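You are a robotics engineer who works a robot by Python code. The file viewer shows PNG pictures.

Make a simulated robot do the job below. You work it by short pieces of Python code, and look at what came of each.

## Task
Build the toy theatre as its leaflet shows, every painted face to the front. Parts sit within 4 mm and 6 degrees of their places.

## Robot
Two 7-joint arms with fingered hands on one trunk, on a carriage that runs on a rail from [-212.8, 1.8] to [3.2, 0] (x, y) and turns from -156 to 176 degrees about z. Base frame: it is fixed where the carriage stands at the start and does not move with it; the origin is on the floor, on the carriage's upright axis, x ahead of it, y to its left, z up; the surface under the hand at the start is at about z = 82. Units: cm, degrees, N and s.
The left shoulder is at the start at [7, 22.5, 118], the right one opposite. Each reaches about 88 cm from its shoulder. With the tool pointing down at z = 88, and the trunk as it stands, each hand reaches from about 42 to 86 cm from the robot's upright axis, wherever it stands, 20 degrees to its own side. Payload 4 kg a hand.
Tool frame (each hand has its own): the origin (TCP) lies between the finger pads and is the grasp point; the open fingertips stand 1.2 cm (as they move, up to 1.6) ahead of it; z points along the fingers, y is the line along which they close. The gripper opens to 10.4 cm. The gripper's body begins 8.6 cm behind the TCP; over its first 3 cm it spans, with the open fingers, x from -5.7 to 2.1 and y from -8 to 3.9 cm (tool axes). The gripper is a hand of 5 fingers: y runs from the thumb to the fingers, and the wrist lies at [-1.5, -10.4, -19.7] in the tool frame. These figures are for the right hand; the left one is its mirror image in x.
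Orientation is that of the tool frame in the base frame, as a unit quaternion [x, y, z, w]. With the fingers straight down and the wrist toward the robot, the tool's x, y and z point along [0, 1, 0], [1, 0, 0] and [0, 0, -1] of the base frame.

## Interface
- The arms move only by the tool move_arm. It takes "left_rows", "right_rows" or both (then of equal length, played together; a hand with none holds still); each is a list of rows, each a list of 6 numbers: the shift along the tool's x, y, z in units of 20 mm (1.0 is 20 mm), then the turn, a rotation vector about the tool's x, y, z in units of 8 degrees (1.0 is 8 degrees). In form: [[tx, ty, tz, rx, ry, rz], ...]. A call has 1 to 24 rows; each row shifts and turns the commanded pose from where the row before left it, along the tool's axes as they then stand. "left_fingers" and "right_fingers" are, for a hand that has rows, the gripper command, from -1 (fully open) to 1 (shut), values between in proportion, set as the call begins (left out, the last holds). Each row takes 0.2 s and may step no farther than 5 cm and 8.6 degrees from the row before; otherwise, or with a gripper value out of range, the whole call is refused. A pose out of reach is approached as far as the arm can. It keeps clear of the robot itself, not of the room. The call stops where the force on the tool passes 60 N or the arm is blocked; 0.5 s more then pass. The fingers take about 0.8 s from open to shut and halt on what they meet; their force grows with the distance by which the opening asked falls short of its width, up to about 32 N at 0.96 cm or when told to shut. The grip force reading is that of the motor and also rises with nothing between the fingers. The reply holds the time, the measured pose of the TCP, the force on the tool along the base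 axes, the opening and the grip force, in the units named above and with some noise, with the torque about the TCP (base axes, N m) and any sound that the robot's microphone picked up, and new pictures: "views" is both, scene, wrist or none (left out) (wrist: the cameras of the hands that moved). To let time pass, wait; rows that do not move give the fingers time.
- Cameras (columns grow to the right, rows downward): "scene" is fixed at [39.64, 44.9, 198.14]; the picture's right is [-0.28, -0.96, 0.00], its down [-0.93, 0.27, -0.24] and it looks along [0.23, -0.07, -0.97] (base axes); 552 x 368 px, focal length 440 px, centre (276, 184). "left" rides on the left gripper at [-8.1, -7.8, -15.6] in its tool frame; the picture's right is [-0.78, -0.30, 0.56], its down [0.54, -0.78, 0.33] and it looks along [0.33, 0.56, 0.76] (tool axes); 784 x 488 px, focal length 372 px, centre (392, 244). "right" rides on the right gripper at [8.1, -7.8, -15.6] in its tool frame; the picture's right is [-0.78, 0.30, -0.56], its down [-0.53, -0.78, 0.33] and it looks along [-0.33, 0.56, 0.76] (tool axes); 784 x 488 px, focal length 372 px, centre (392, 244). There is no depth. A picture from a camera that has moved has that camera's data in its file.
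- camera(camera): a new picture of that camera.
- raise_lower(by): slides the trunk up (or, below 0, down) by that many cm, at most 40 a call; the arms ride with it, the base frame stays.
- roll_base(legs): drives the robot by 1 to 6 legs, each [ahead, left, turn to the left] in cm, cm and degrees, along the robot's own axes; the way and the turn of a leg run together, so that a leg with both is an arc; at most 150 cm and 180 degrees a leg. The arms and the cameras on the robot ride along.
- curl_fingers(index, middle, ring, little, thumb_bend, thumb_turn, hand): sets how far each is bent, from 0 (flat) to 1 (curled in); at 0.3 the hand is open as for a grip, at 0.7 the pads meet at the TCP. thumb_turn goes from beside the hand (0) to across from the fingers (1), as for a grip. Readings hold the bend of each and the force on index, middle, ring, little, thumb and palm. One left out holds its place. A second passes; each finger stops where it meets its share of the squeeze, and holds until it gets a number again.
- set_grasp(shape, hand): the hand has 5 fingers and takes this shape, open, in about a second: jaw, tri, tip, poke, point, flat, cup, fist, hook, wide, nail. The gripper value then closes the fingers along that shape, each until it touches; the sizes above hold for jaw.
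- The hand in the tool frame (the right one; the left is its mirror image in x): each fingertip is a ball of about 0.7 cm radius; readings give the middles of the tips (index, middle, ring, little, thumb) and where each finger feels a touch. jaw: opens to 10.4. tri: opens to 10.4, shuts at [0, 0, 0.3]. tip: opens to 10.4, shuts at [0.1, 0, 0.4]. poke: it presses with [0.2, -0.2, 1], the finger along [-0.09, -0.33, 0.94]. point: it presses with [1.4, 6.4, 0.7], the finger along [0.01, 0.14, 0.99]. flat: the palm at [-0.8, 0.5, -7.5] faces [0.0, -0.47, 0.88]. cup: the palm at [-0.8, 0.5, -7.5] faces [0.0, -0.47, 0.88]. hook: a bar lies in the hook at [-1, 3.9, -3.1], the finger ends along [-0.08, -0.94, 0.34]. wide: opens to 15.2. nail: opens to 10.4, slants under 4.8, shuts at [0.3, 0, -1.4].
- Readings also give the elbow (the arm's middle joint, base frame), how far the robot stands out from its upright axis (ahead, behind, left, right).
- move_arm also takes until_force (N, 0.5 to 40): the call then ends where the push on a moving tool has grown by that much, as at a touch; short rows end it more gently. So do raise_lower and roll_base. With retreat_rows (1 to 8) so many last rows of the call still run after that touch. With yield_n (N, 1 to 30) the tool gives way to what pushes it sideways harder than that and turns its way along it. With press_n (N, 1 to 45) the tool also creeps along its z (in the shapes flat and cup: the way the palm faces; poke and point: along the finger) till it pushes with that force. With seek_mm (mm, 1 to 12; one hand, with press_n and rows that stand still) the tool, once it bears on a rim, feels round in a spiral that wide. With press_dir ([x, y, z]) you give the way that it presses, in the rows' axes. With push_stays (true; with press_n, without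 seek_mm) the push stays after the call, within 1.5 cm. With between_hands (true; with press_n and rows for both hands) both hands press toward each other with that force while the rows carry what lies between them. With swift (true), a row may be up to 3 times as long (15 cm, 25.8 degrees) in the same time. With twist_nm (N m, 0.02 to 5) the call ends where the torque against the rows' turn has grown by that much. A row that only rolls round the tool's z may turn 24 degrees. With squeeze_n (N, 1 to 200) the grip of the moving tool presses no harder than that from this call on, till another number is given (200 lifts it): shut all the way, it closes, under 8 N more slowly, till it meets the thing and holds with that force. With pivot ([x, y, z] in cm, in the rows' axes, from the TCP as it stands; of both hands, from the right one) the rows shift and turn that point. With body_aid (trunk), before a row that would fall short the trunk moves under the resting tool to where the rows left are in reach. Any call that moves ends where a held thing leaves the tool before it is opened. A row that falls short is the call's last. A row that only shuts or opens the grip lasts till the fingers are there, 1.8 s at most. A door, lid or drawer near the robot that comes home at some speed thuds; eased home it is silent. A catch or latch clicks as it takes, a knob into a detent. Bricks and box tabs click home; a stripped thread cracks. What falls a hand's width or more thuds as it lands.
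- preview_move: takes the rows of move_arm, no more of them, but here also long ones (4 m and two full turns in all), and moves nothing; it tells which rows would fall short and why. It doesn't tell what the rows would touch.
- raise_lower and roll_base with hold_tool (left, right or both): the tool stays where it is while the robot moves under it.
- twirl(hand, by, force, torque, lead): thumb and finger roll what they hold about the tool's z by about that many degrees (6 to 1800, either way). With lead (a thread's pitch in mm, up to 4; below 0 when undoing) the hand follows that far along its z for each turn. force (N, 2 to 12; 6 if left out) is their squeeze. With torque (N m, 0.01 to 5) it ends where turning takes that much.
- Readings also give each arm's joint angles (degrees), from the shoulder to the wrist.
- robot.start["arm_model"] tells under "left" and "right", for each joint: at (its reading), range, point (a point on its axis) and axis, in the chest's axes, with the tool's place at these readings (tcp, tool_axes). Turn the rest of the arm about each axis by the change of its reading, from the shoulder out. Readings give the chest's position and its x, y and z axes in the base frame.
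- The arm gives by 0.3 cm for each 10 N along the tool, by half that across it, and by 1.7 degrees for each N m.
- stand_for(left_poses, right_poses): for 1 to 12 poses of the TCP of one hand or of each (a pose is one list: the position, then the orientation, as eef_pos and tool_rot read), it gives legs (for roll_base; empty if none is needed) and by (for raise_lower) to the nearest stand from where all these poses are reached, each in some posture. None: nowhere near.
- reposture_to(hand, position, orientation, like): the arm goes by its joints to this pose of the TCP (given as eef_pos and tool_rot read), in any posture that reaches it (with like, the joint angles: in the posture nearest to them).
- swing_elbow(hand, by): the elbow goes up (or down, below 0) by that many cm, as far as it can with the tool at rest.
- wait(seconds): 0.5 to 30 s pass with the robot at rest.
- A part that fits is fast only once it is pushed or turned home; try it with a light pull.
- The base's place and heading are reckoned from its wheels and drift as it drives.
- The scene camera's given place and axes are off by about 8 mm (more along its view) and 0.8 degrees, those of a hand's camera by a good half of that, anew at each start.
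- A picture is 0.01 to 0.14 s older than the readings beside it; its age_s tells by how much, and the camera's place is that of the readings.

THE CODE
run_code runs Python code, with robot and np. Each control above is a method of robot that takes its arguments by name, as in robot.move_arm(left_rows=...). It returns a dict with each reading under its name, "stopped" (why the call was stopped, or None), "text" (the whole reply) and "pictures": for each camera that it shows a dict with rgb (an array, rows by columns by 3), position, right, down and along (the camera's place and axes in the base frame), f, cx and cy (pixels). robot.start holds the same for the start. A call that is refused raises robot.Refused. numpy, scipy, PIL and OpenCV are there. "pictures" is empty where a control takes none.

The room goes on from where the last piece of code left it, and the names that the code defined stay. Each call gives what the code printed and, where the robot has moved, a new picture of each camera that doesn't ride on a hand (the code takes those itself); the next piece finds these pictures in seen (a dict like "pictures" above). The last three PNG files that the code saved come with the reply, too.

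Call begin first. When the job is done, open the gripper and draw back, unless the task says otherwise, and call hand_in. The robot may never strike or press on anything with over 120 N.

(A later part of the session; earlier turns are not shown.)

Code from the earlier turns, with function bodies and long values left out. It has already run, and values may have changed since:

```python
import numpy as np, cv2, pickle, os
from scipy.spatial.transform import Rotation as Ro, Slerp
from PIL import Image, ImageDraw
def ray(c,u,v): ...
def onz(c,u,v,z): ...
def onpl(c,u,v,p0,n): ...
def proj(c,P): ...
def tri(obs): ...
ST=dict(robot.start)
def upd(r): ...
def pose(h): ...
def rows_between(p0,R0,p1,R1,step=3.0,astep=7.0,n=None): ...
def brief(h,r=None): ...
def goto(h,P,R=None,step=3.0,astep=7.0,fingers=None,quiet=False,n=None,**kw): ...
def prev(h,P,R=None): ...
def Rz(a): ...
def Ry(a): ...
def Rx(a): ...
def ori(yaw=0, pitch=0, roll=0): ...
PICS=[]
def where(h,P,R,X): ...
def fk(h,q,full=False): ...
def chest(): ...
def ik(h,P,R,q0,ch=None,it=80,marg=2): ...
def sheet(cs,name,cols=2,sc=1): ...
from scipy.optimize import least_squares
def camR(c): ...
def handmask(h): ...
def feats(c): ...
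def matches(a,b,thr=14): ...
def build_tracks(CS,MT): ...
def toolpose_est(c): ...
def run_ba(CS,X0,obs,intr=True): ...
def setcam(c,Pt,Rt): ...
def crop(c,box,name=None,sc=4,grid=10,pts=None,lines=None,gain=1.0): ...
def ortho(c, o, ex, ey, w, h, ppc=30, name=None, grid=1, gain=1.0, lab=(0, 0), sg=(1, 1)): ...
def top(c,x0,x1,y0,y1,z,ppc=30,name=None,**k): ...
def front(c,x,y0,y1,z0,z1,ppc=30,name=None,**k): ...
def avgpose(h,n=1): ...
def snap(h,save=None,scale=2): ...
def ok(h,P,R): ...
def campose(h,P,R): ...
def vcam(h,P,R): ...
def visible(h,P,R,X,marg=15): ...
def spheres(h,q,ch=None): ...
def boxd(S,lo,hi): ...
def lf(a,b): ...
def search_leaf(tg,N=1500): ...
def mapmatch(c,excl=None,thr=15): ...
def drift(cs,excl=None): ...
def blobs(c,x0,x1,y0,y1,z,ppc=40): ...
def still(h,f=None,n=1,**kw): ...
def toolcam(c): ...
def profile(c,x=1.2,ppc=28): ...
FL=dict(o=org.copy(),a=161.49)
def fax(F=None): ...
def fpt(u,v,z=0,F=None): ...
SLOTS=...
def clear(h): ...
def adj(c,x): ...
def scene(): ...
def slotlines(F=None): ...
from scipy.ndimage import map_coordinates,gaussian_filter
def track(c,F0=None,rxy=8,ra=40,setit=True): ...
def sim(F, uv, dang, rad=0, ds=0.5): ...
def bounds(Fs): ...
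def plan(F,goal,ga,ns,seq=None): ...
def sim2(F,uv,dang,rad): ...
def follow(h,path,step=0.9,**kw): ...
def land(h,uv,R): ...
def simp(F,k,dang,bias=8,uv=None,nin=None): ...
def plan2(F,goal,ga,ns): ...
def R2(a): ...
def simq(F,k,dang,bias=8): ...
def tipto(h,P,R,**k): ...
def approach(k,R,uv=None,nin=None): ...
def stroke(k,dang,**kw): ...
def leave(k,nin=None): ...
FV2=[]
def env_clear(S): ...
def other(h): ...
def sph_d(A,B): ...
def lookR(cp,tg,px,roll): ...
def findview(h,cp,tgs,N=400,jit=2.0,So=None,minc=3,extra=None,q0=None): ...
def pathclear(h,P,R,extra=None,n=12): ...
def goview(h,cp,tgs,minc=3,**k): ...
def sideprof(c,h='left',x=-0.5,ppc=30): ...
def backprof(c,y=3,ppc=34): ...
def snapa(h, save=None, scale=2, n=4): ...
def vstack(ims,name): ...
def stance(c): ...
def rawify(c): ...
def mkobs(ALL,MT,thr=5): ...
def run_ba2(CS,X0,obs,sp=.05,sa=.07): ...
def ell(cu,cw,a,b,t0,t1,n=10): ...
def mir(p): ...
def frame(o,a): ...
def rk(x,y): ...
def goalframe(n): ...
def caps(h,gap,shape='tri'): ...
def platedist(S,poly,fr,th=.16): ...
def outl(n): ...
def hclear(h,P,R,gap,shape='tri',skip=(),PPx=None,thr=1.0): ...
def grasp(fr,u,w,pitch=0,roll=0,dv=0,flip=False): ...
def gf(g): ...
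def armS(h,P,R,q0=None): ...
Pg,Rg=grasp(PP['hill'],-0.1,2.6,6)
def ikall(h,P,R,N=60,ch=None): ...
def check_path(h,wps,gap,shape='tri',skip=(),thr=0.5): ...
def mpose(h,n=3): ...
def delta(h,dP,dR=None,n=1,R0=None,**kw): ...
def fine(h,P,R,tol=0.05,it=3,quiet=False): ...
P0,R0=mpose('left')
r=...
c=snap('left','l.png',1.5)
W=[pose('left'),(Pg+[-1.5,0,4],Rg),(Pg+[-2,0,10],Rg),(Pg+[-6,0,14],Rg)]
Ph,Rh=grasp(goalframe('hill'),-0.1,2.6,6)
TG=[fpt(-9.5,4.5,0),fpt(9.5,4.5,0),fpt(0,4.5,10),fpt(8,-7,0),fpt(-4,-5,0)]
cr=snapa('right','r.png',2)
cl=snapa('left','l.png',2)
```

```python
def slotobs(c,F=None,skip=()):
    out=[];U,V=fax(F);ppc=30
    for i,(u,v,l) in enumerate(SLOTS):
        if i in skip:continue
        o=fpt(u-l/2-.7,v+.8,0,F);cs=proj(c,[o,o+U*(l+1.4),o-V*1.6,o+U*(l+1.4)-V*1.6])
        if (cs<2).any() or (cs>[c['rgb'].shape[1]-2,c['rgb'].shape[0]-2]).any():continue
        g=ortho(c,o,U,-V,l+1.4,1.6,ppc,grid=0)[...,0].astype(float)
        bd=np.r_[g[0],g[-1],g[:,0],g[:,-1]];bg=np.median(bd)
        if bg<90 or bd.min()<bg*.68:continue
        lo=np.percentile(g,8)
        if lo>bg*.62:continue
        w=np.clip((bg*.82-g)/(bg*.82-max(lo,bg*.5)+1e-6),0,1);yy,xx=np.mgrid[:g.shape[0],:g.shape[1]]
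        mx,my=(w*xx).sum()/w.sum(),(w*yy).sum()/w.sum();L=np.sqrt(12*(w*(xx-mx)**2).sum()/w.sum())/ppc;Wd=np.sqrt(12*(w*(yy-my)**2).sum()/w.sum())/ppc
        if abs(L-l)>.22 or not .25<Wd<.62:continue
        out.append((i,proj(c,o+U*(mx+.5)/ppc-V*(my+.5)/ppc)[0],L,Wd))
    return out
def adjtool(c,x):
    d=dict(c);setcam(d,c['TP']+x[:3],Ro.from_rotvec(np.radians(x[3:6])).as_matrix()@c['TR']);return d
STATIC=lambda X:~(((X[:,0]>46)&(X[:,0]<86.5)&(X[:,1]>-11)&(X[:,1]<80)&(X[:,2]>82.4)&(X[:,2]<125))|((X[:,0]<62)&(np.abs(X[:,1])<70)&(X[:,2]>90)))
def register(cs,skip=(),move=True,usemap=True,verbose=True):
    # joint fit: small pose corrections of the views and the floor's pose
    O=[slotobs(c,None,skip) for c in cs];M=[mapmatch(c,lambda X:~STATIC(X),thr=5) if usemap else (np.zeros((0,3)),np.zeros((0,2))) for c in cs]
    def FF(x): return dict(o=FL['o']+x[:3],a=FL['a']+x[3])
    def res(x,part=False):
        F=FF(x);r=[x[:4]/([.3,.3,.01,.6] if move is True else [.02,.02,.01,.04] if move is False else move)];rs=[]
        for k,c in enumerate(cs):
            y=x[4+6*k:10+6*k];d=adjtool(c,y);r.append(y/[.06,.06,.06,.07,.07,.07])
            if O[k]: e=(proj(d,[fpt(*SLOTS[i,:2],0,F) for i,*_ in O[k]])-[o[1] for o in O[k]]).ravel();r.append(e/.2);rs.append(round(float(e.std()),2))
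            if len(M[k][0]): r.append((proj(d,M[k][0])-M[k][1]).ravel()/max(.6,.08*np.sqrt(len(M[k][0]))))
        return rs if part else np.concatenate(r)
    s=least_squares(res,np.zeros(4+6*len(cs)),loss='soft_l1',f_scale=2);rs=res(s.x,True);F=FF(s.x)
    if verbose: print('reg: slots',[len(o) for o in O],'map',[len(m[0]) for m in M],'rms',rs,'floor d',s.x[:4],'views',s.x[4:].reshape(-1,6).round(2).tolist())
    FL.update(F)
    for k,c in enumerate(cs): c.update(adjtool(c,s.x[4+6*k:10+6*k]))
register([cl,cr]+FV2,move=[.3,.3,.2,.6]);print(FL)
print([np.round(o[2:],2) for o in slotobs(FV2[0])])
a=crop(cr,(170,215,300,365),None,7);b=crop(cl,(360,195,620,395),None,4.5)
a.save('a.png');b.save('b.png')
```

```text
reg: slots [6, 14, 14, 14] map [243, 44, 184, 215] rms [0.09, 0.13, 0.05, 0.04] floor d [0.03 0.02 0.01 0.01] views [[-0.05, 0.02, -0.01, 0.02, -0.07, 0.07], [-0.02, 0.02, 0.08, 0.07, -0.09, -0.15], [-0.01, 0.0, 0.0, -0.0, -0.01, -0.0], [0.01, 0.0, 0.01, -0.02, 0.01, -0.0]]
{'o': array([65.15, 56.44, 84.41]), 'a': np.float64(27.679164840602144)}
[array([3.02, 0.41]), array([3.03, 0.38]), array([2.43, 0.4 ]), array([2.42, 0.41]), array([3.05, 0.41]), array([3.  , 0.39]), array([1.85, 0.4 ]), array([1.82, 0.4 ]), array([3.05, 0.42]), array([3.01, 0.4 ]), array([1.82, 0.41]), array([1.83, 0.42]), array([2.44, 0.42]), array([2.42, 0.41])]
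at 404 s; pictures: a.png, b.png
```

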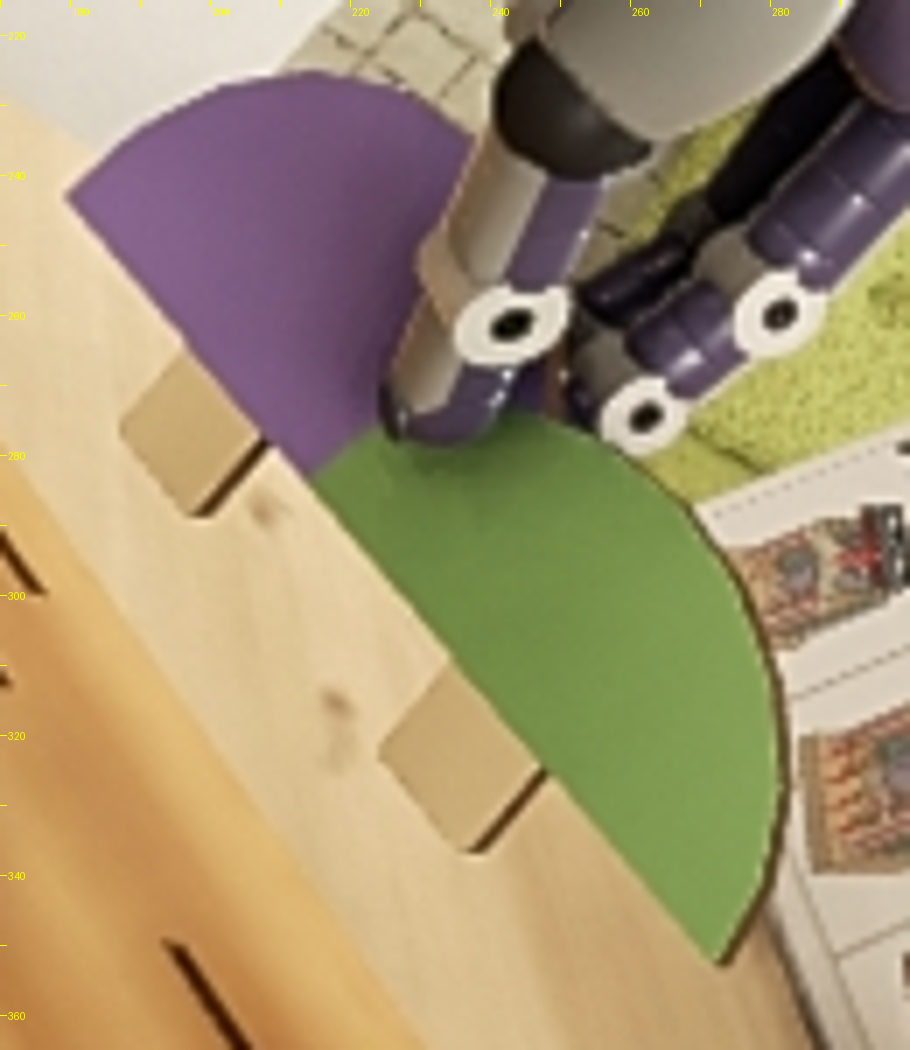

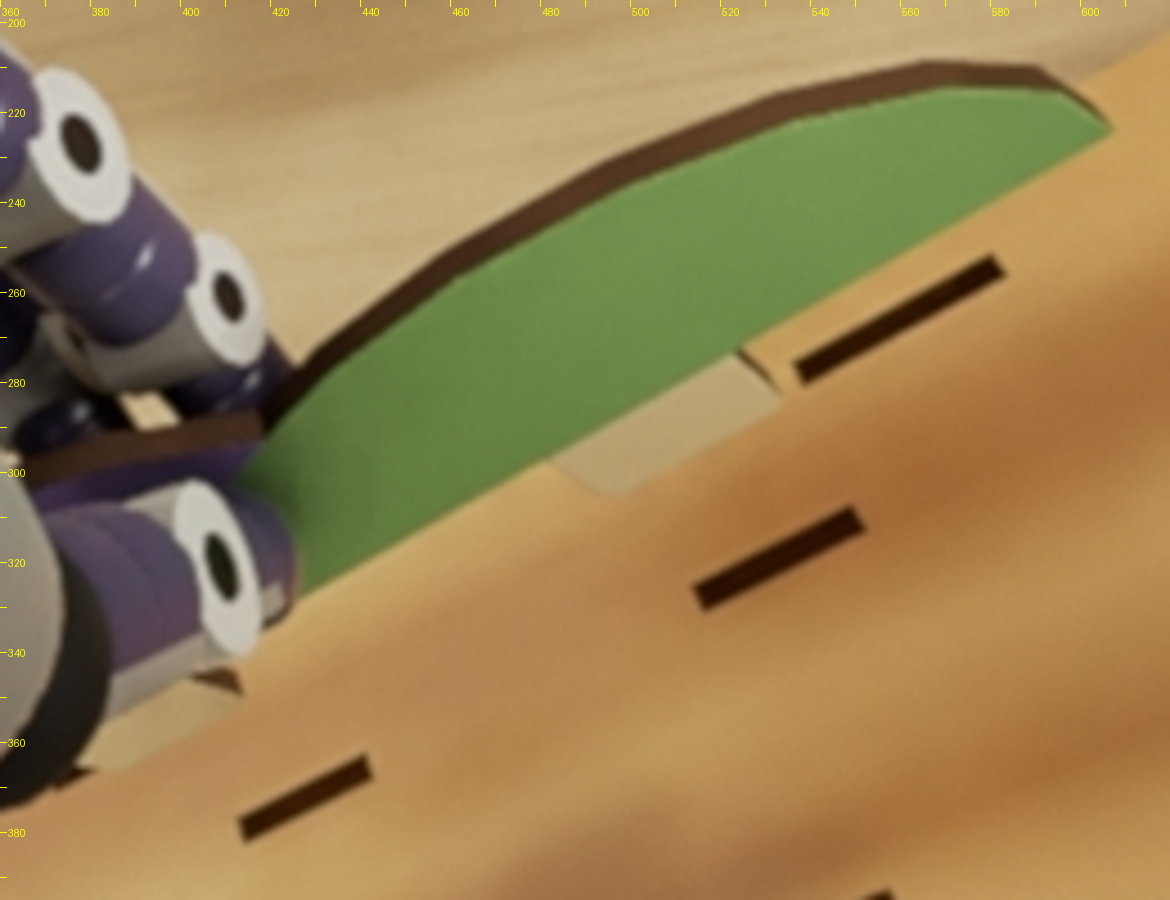

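```python
def tofl(P):
    U,V=fax();return (np.array(P)-FL['o'])@np.stack([U,V,[0,0,1]],1)
for n,a,b in [('Lend',(179.4,243.3),(318,389)),('Rend',(272.3,352.6),(607.6,223.9)),('tabTR',(247.4,324.7),(522.9,272.8)),('tabTL',(234,309.3),(481.1,296.8)),('tabBR',(236.4,336.7),(534,283.4)),('tabBL',(224.3,323.1),(496,305.7))]:
    P,e=tri([(cr,*a),(cl,*b)]);print(n,tofl(P),e)
print(tofl(cl['TP']))
U,V=fax()
vstack([ortho(c,fpt(-10,4.2,12),U,[0,0,-1],20,9,70,lab=(-10,12),sg=(1,-1)) for c in(cr,cl)],'a.png')
```

```text
Lend [-9.1   4.64  5.38] [0.5, 0.9]
Rend [9.77 4.24 6.33] [0.5, 1.1]
tabTR [5.53 4.35 6.01] [0.4, 0.9]
tabTL [3.08 4.38 5.87] [0.6, 1.2]
tabBR [5.55 4.36 4.39] [0.6, 1.2]
tabBL [3.25 4.44 4.15] [0.1, 0.1]
[0.07 4.58 8.85]
at 404 s; pictures: a.png
```

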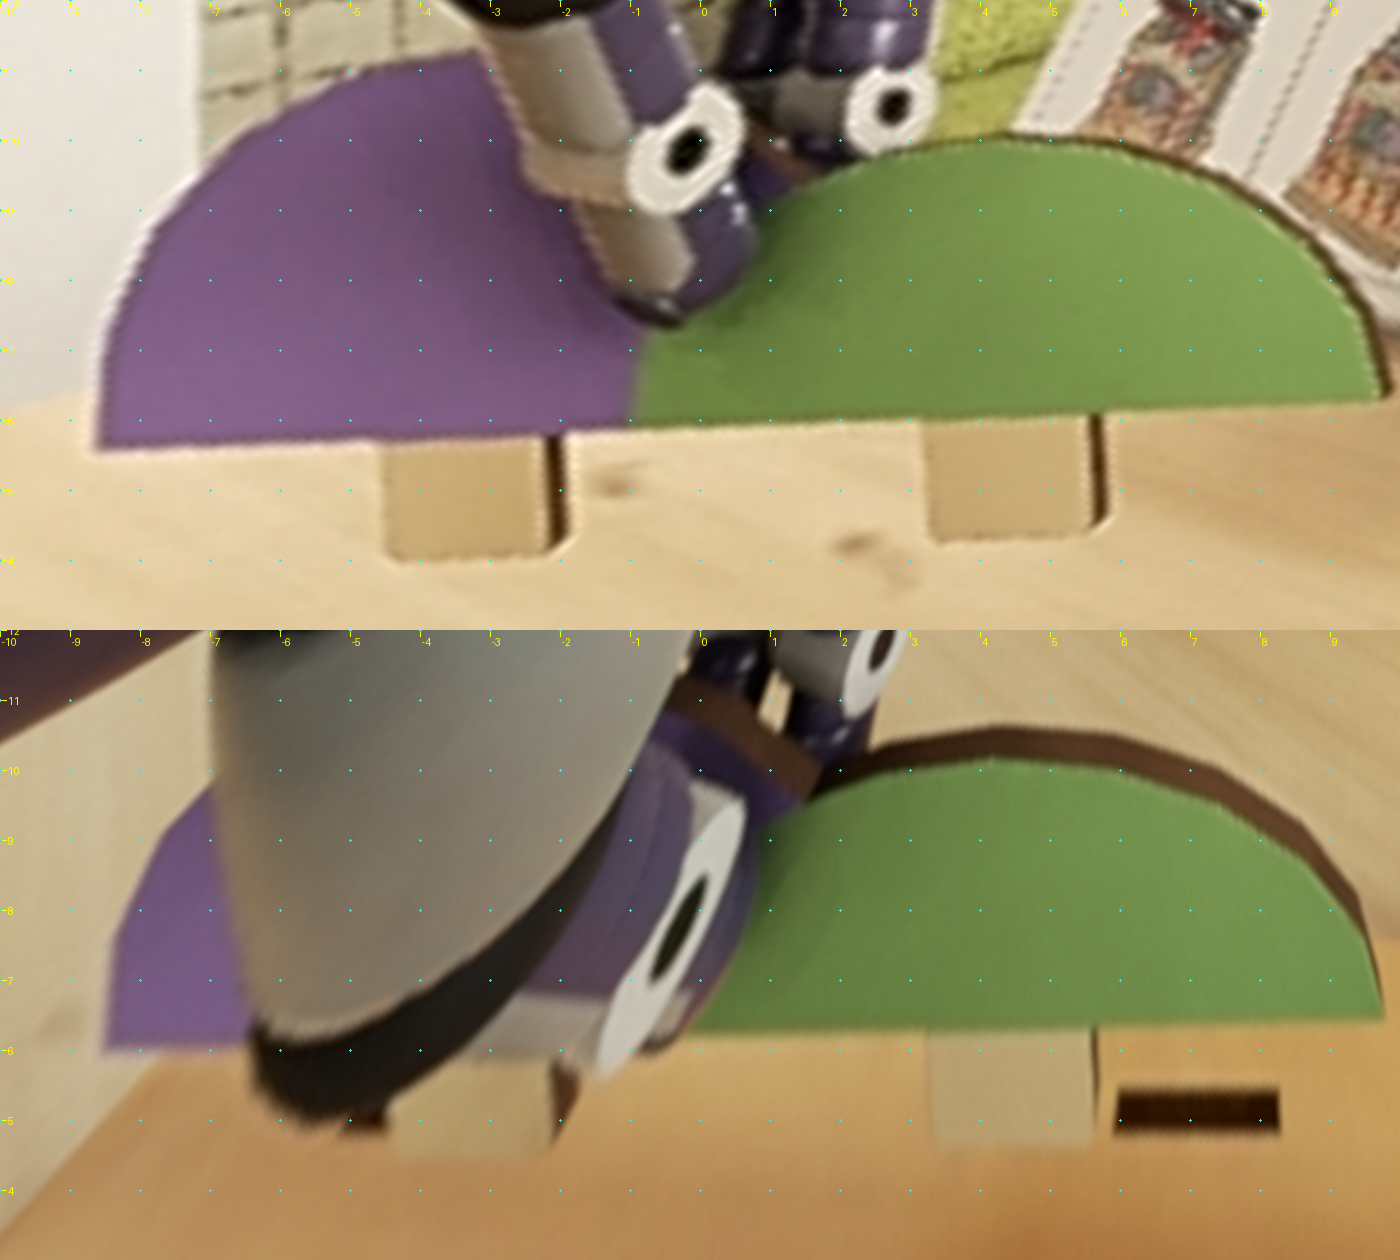

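```python
import inspect
def slotobs(c,F=None,skip=()):
    out=[];U,V=fax(F);ppc=30
    for i,(u,v,l) in enumerate(SLOTS):
        if i in skip:continue
        o=fpt(u-l/2-.55,v+.6,0,F);cs=proj(c,[o,o+U*(l+1.1),o-V*1.2,o+U*(l+1.1)-V*1.2])
        if (cs<2).any() or (cs>[c['rgb'].shape[1]-2,c['rgb'].shape[0]-2]).any() or (o-c['position'])@c['along']<3:continue
        g=ortho(c,o,U,-V,l+1.1,1.2,ppc,grid=0)[...,0].astype(float)
        bd=np.r_[g[0],g[-1],g[:,0],g[:,-1]];bg=np.median(bd)
        if bg<70 or bd.min()<bg*.68:continue
        lo=np.percentile(g,10)
        if lo>bg*.62:continue
        w=np.clip((bg*.8-g)/(bg*.8-max(lo,bg*.5)+1e-6),0,1);yy,xx=np.mgrid[:g.shape[0],:g.shape[1]]
        mx,my=(w*xx).sum()/w.sum(),(w*yy).sum()/w.sum();L=np.sqrt(12*(w*(xx-mx)**2).sum()/w.sum())/ppc;Wd=np.sqrt(12*(w*(yy-my)**2).sum()/w.sum())/ppc
        if abs(L-l)>.18 or not .3<Wd<.58:continue
        out.append((i,proj(c,o+U*(mx+.5)/ppc-V*(my+.5)/ppc)[0],L,Wd))
    return out
print([(o[0],np.round(o[2:],2)) for o in slotobs(cl)])
TH=0.3;TL=1.8
def tabedges(uc,w):
    return [((uc-w/2,-.2),(uc-w/2,-TL+.3)),((uc-w/2+.25,-TL),(uc+w/2-.25,-TL)),((uc+w/2,-TL+.3),(uc+w/2,-.2))]
EDG={'hill':[((-9.2,0),(-5.4,0)),((-2.6,0),(2.6,0)),((5.4,0),(9.2,0))]+tabedges(-4,2.34)+tabedges(4,2.34)}
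def epts(name,ds=0.25):
    Pn=[];Tn=[];Id=[]
    for k,(a,b) in enumerate(EDG[name]):
        a=np.array([a[0],-TH/2,a[1]] if len(a)==2 else a,float);b=np.array([b[0],-TH/2,b[1]] if len(b)==2 else b,float);L=np.linalg.norm(b-a)
        for t in np.linspace(0,1,max(3,min(30,int(L/ds)+1))):Pn.append(a+(b-a)*t);Tn.append((b-a)/L);Id.append(k)
    return np.array(Pn),np.array(Tn),np.array(Id)
def occluded(c,X,hands):
    o=c['position'];d=X-o;L=np.linalg.norm(d,axis=1);d=d/L[:,None];m=np.zeros(len(X),bool)
    for S in hands:
        w=S[:,:3]-o;t=d@w.T;d2=(w**2).sum(1)-t**2
        m|=((d2<(S[:,3]+.12)**2)&(t>0)&(t<L[:,None]+.2)&(np.linalg.norm(w,axis=1)>S[:,3]+2.5)).any(1)
    return m
def handS(h,P,R,gap=0.0,shape='tri'):
    C=caps(h,gap,shape);return np.c_[P+C[:,:3]@R.T,C[:,3]]
def findedges(c,X,T,rad,gmin=5):
    if 'fimg' not in c: c['fimg']=np.stack([gaussian_filter(c['rgb'][...,k].astype(np.float32),0.5) for k in range(3)])
    uv=proj(c,X);t=proj(c,X+T*.01)-uv;t/=np.linalg.norm(t,axis=1,keepdims=True);n=np.c_[-t[:,1],t[:,0]]
    s=np.arange(-rad-1,rad+1.01,.25);pr=0
    for k in(-1,0,1):
        Q=uv[:,None]+n[:,None]*s[None,:,None]+t[:,None]*k*1.0-.5
        pr=pr+np.stack([map_coordinates(c['fimg'][j],[Q[...,1],Q[...,0]],order=1,mode='nearest') for j in range(3)],-1)/3
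    g=np.linalg.norm(pr[:,6:]-pr[:,:-6],axis=-1)/1.5;s2=s[3:-3];off=np.zeros(len(X));good=np.zeros(len(X),bool)
    for i in range(len(X)):
        gi=g[i];pk=np.nonzero((gi[1:-1]>=gi[:-2])&(gi[1:-1]>gi[2:])&(gi[1:-1]>gmin))[0]+1
        if len(pk)==0:continue
        j=pk[np.argmax(np.minimum(gi[pk],40)*np.exp(-(s2[pk]/rad)**2))];den=gi[j-1]-2*gi[j]+gi[j+1]
        off[i]=s2[j]+(.125*(gi[j-1]-gi[j+1])/den if den<0 else 0);good[i]=True
    good&=(uv[:,0]>4)&(uv[:,0]<780)&(uv[:,1]>4)&(uv[:,1]<484)
    return uv+n*off[:,None],n,good
def movefr(fr,x,piv=np.zeros(3)):
    o,M=fr;M2=M@Ro.from_rotvec(np.radians(x[3:])).as_matrix();return o+M@piv+M@x[:3]-M2@piv,M2
def fitpart(name,cs,fr,hands=(),pin=None,rads=(6,4,2.5,2),sig=(.5,.5,.5,3,3,3),verbose=True,occ=None):
    Pn,Tn,Id=epts(name);x=np.zeros(6)
    for rad in rads:
        o,M=movefr(fr,x);X=o+Pn@M.T;T=Tn@M.T;D=[]
        for c in cs:
            q,n,g=findedges(c,X,T,rad);g&=~occluded(c,X,hands)
            if occ is not None:g&=~occ(c,X)
            D.append((q[g],n[g],g))
        def res(y,part=False):
            o,M=movefr(fr,y);X=o+Pn@M.T
            r=[((proj(c,X[g])-q)*n).sum(1)/.35 for c,(q,n,g) in zip(cs,D)]
            if part:return r
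            if pin is not None: r.append([(pin-o)@M[:,1]/.02])
            return np.concatenate(r+[y/np.array(sig)])
        x=least_squares(res,x,loss='cauchy',f_scale=1.5 if rad<4 else 4).x
    r=res(x,True)
    if verbose:
        for c,ri,(q,n,g) in zip(cs,r,D): print(' ',c['h'],'n',len(ri),'per edge',{int(k):round(float(np.median(ri[Id[g]==k])*.35),2) for k in np.unique(Id[g])})
    return movefr(fr,x)
def report(name,fr,tg=None):
    o,M=fr;go,gM=tg or goalframe(name);b=gM.T@(o+M@[0,0,-TL]-go);a=np.degrees(Ro.from_matrix(gM.T@M).as_rotvec())
    print(name,'tab tip du,dv,h',b,'tilt(u) roll(v) yaw',a);return b,a
def overlay(name,cs,fr,fn,sc=None,pad=25,W=760,extra=None,gain=1.0):
    o,M=fr;ims=[]
    L=[[o+M@np.array([p[0],-TH/2,p[1]] if len(p)==2 else p) for p in e] for e in EDG[name]]
    for c in cs:
        uv=proj(c,np.array(L).reshape(-1,3));lo=np.maximum(uv.min(0)-pad,0);hi=np.minimum(uv.max(0)+pad,[784,488]);s=min(W/(hi[0]-lo[0]),900/(hi[1]-lo[1]))
        ims.append(crop(c,(*lo,*hi),None,s,lines=L+(extra or []),gain=gain))
    S=Image.new('RGB',(sum(i.width for i in ims),max(i.height for i in ims)));x=0
    for i in ims:S.paste(i,(x,0));x+=i.width
    S.save(fn)
register([cl,cr])
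fr=movefr(goalframe('hill'),np.array([.33,.05,5.85,0,-2.9,-1.2]))
HH=[handS('left',cl['TP'],cl['TR'])]
fr=fitpart('hill',[cl,cr],fr,HH,pin=cl['TP']+cl['TR']@[0,0,.35]);report('hill',fr);overlay('hill',[cl,cr],fr,'a.png')
```

```text
[(2, array([2.4, 0.4])), (3, array([2.42, 0.42])), (4, array([2.99, 0.4 ])), (5, array([3.03, 0.42])), (6, array([1.82, 0.42])), (7, array([1.82, 0.42]))]
reg: slots [6, 14] map [243, 44] rms [0.09, 0.14] floor d [-0.01  0.01  0.   -0.02] views [[-0.01, 0.0, -0.0, -0.0, -0.01, -0.01], [-0.03, 0.01, 0.0, -0.0, -0.02, -0.03]]
  left n 66 per edge {0: -0.04, 1: -0.01, 2: 0.01, 4: 0.13, 5: -0.13, 6: 0.13, 7: 0.05, 8: -0.25}
  right n 93 per edge {0: -0.03, 1: 0.01, 2: -0.02, 3: -0.15, 4: 0.07, 5: -0.23, 6: -1.16, 7: -0.02, 8: 0.64}
hill tab tip du,dv,h [0.43 0.09 4.02] tilt(u) roll(v) yaw [ 1.28 -2.45 -0.55]
at 404 s; pictures: a.png
```

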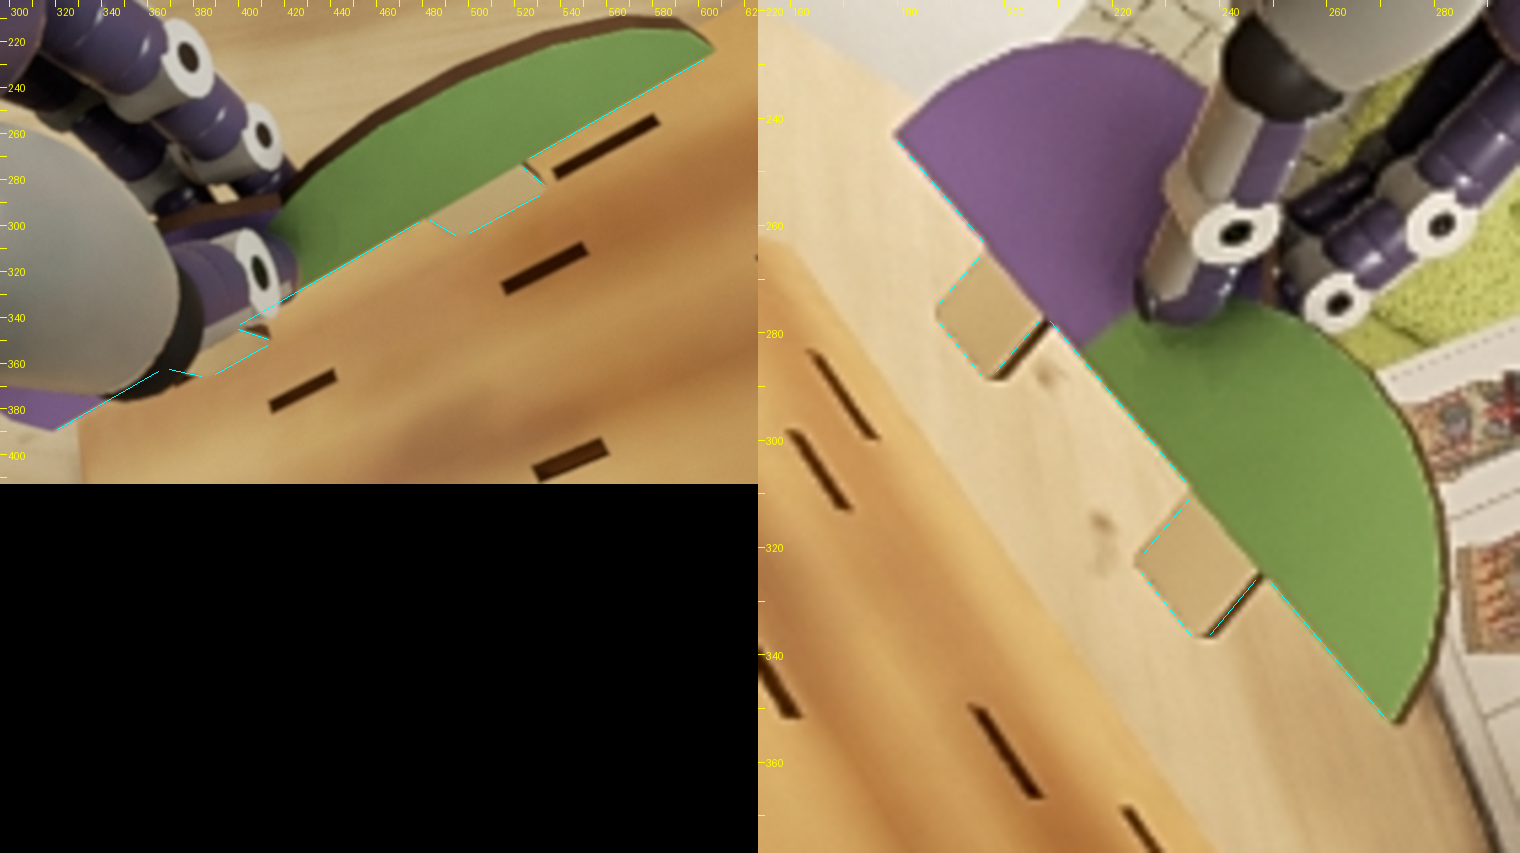

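```python
def inhand(fr,c): return c['TR'].T@(fr[0]-c['TP']),c['TR'].T@fr[1]
def outhand(G,P,R): return P+R@G[0],R@G[1]
def toolfor(G,fr): R=fr[1]@G[1].T;return fr[0]-R@G[0],R
G=inhand(fr,cl)
def look(name,n=2,fn=None,skip=(),both=True,verbose=False,sig=(.3,.3,.3,2,2,2),rads=(4,2.5,2),pin=True,occ=None,tg=None):
    global G,cl,cr,fr
    cl=snapa('left',n=n);cs=[cl]
    if both: cr=snapa('right',n=1);cs.append(cr)
    register(cs,skip,verbose=verbose)
    fr=fitpart(name,cs,outhand(G,cl['TP'],cl['TR']),[handS('left',cl['TP'],cl['TR'],0,ST['left_shape'])],pin=cl['TP']+cl['TR']@[0,0,.35] if pin else None,verbose=verbose,sig=sig,rads=rads,occ=occ)
    G=inhand(fr,cl)
    if fn:overlay(name,cs,fr,fn)
    return report(name,fr,tg)
def shifted(fr,d): return fr[0]+fr[1]@np.array(d,float),fr[1]
def correct(name,h_,gain=1.0,n=None,dd=(0,0),rot=True,tg=None,**kw):
    # move the tool so that the held part stands with its tab tip h_ over its place
    P1,R1=toolfor(G,shifted(tg or goalframe(name),[dd[0],dd[1],TL+h_]));P0,R0=cl['TP'],cl['TR']
    if not rot:
        R1=R0;t=shifted(tg or goalframe(name),[dd[0],dd[1],h_])[0];P1=P0+t-(fr[0]+fr[1]@[0,0,-TL])
    dR=Ro.from_rotvec(Ro.from_matrix(R1@R0.T).as_rotvec()*gain).as_matrix()
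    return delta('left',(P1-P0)*gain,dR,n=n or max(3,int(np.linalg.norm(P1-P0)/.6)+1),R0=R0,**kw)
correct('hill',0.8);look('hill',fn='a.png',verbose=True)
U,V=fax()
for d in(.05,.05,.05,.05,-.05,-.05,-.05,-.05):
    delta('left',V*d,n=2);print('cmd',d,end=' ');look('hill',both=True);print('      read',tofl(pose('left')[0]),'vis',tofl(cl['TP']))
```

```text
reg: slots [4, 13] map [174, 47] rms [0.09, 0.11] floor d [-0.01  0.   -0.    0.03] views [[-0.02, 0.05, 0.0, -0.04, 0.01, -0.0], [-0.04, -0.01, 0.07, 0.04, -0.08, -0.1]]
  left n 67 per edge {0: 0.15, 1: 0.1, 2: 0.04, 4: -1.04, 5: -0.43, 6: -0.42, 7: 0.05, 8: -0.42}
  right n 93 per edge {0: -0.01, 1: -0.04, 2: -0.07, 3: -0.47, 4: -0.19, 5: -0.08, 6: -0.7, 7: 1.16, 8: 0.02}
hill tab tip du,dv,h [ 0.01 -0.01  0.89] tilt(u) roll(v) yaw [-3.19 -0.13 -0.41]
cmd 0.05 hill tab tip du,dv,h [ 0.01 -0.02  0.89] tilt(u) roll(v) yaw [-3.16 -0.15 -0.44]
      read [-0.08  4.67  5.76] vis [-0.17  4.65  5.74]
cmd 0.05 hill tab tip du,dv,h [ 0.01 -0.02  0.9 ] tilt(u) roll(v) yaw [-3.2  -0.12 -0.41]
      read [-0.07  4.66  5.76] vis [-0.18  4.65  5.74]
cmd 0.05 hill tab tip du,dv,h [-0.04 -0.02  0.87] tilt(u) roll(v) yaw [-5.67 -0.1  -0.42]
      read [-0.24  4.68  5.71] vis [-0.24  4.73  5.74]
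cmd 0.05 hill tab tip du,dv,h [ 0.01 -0.01  0.87] tilt(u) roll(v) yaw [-8.03  0.12 -0.45]
      read [-0.08  4.71  5.77] vis [-0.17  4.8   5.71]
cmd -0.05 hill tab tip du,dv,h [ 0.01 -0.01  0.88] tilt(u) roll(v) yaw [-7.91  0.11 -0.44]
      read [-0.08  4.71  5.77] vis [-0.18  4.8   5.72]
cmd -0.05 hill tab tip du,dv,h [-0.02  0.02  0.87] tilt(u) roll(v) yaw [-2.55  0.06 -0.48]
      read [-0.17  4.66  5.7 ] vis [-0.18  4.66  5.7 ]
cmd -0.05 hill tab tip du,dv,h [-0.03  0.02  0.86] tilt(u) roll(v) yaw [-2.42  0.06 -0.47]
      read [-0.17  4.66  5.7 ] vis [-0.18  4.66  5.7 ]
cmd -0.05 hill tab tip du,dv,h [-0.22 -0.05  0.86] tilt(u) roll(v) yaw [-1.57  1.1  -1.58]
      read [-0.22  4.59  5.7 ] vis [-0.26  4.59  5.69]
at 424 s; pictures: scene, a.png
```

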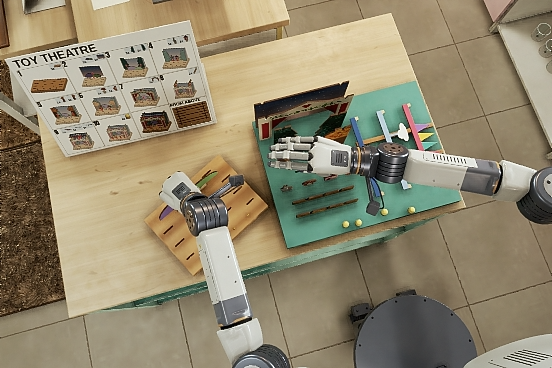

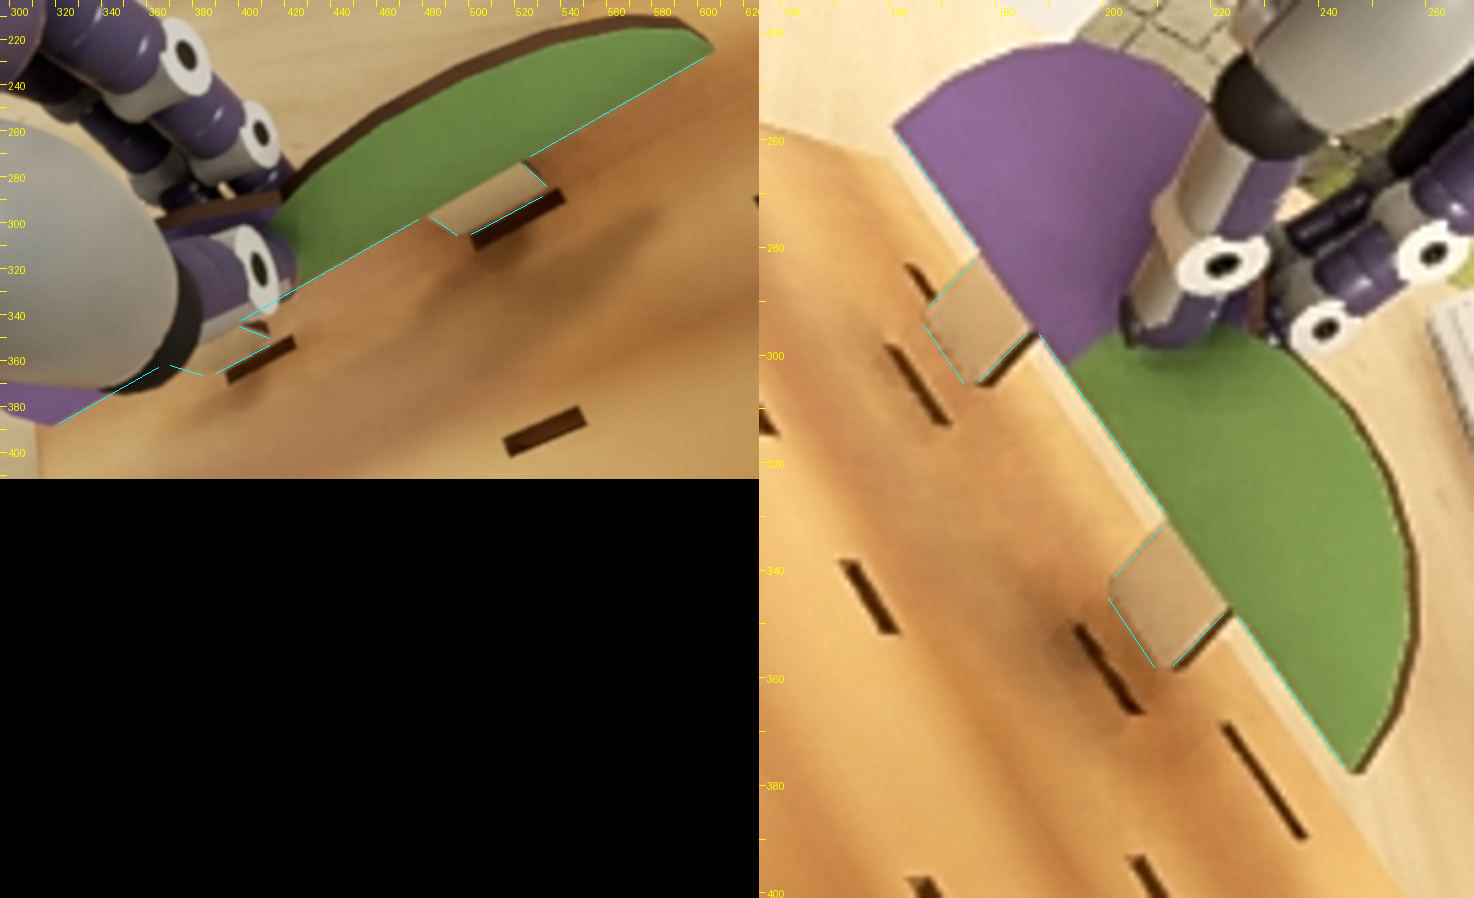

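```python
def lift(by,**kw):
    r=upd(robot.raise_lower(by=float(by),**kw));return r
z0=ST['chest position'][2];q0=ST['left_joint angles']
lift(3.5);print(z0,ST['chest position'],q0,ST['left_joint angles'])
G=(G[0],G[1]);cl=snapa('left',n=2);cr=snapa('right',n=1);register([cl,cr])
P,R=cl['TP'],cl['TR'];fr0=outhand(G,P,R);G=inhand(movefr(goalframe('hill'),np.array([*tofl(fr0[0])-[0,4.5,0],0,0,-.4])),cl)
look('hill',fn='a.png',verbose=True);print(G[0],Ro.from_matrix(G[1]).as_euler('xyz',degrees=True))
for k in range(2):
    lift(1.0);look('hill',verbose=True);print(G[0],Ro.from_matrix(G[1]).as_euler('xyz',degrees=True),tofl(cl['TP']),ST['chest position'],ST['left_joint angles'])
```

```text
117.66 [3.19, -0.02, 121.37] [58.8, 58.0, -53.1, 63.5, 47.7, -55.4, 33.2] [58.4, 57.9, -52.6, 63.6, 47.4, -55.5, 33.2]
reg: slots [6, 13] map [220, 57] rms [0.11, 0.12] floor d [-0.01 -0.    0.   -0.06] views [[-0.06, -0.01, -0.06, -0.02, 0.01, 0.03], [0.03, 0.09, 0.03, 0.06, -0.07, -0.08]]
reg: slots [6, 13] map [239, 58] rms [0.09, 0.15] floor d [ 0.01 -0.    0.    0.02] views [[-0.05, -0.01, -0.07, -0.02, 0.01, 0.03], [0.03, 0.08, 0.05, 0.01, -0.05, -0.13]]
  left n 66 per edge {0: -0.02, 1: 0.04, 2: -0.03, 4: 0.04, 5: -0.57, 6: 0.13, 7: 0.08, 8: -0.21}
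  right n 93 per edge {0: -0.01, 1: 0.03, 2: -0.02, 3: -0.75, 4: -0.08, 5: -0.09, 6: -0.65, 7: 0.03, 8: 0.12}
hill tab tip du,dv,h [-0.19 -0.07  4.33] tilt(u) roll(v) yaw [-0.93  0.63 -0.99]
[-0.17 -0.38  3.01] [ 173.89    1.86 -178.65]
reg: slots [7, 12] map [219, 52] rms [0.11, 0.09] floor d [ 0.01 -0.    0.   -0.03] views [[0.03, 0.12, 0.06, -0.04, -0.01, 0.03], [0.01, -0.02, -0.06, -0.03, -0.01, -0.14]]
  left n 55 per edge {0: -0.01, 1: 0.01, 2: -0.02, 4: -0.51, 5: 0.05, 6: -2.61, 7: 0.23, 8: 0.97}
  right n 93 per edge {0: 0.02, 1: 0.0, 2: -0.05, 3: 0.12, 4: 0.02, 5: -0.67, 6: -0.38, 7: 0.09, 8: -0.06}
hill tab tip du,dv,h [-0.06 -0.12  5.36] tilt(u) roll(v) yaw [-0.88 -0.79 -2.6 ]
[-0.31 -0.43  2.94] [ 174.03    3.44 -177.15] [-0.27  4.57 10.13] [3.08, 0.07, 122.3] [58.9, 58.1, -53.5, 63.5, 47.8, -55.2, 33.4]
reg: slots [8, 11] map [242, 41] rms [0.07, 0.1] floor d [ 0.    0.   -0.    0.03] views [[0.04, 0.1, 0.12, -0.02, -0.02, 0.02], [-0.03, 0.06, 0.01, 0.04, -0.01, -0.04]]
  left n 58 per edge {0: 0.05, 1: 0.04, 2: -0.02, 4: 1.04, 5: -0.25, 6: -1.52, 7: -0.07, 8: -0.23}
  right n 83 per edge {0: -0.01, 1: -0.01, 2: -0.05, 3: 0.85, 4: -0.07, 5: 0.61, 6: 0.3, 7: 0.51, 8: -0.62}
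hill tab tip du,dv,h [ 0.04 -0.05  6.34] tilt(u) roll(v) yaw [-0.35 -2.78 -4.04]
[-0.36 -0.39  2.98] [ 174.7     5.55 -175.92] [-0.28  4.58 11.16] [3.06, 0.11, 123.36] [58.7, 58.1, -53.2, 63.5, 47.7, -55.2, 33.4]
at 433 s; pictures: scene, a.png
```

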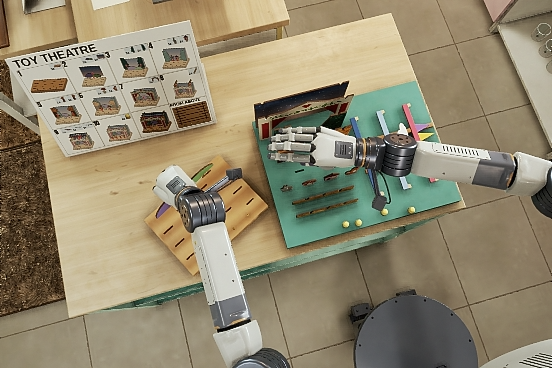

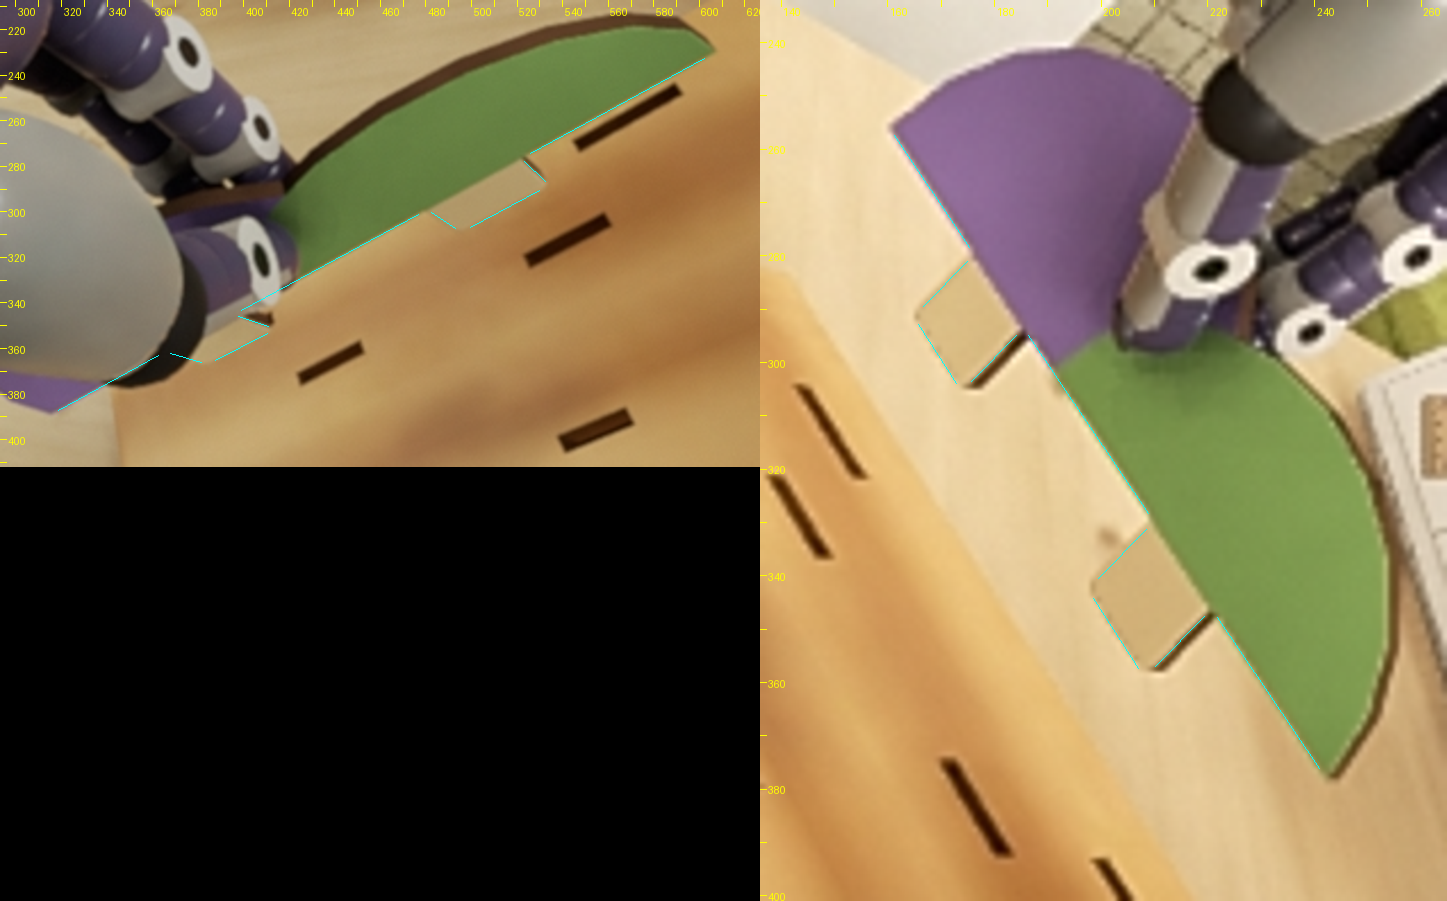

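```python
def tips(h='left'): print(ST['clock'],ST[h+'_fingertips'][:2],ST[h+'_fingertips'][4],ST[h+'_touch'] if h+'_touch' in ST else '',ST[h+'_finger forces'],ST[h+'_bend'])
tips();c1=snap('left')
upd(robot.wait(seconds=1));tips();c2=snap('left')
old=[c for c in PICS if c['h']=='left'][-14:]
sheet([np.array(crop(c,(300,190,630,410),None,1.6,grid=0)) for c in old[::2]+[c1,c2]],'a.png',3)
```

```text
433.3 [[-0.97, 0.58, 0.34], [0.95, 0.47, 0.41]] [-0.05, -0.81, 0.33] [[-0.99, 0.11, 0.44], [1.02, -0.09, 0.35], None, None, [-0.04, -0.26, 0.36]] [7.9, 6.7, 0.1, 0.0, 14.6, 0.1] [0.69, 0.7, 1.0, 1.0, 0.7, 1.0]
434.3 [[-0.88, 0.63, 0.36], [0.99, 0.6, 0.42]] [-0.05, -0.81, 0.33] [[-0.86, 0.23, 0.41], [0.94, 0.09, 0.38], None, None, [-0.14, -0.25, 0.43]] [7.8, 6.1, 0.0, 0.0, 14.0, 0.0] [0.7, 0.7, 1.0, 1.0, 0.7, 1.0]
at 434 s; pictures: scene, a.png
```

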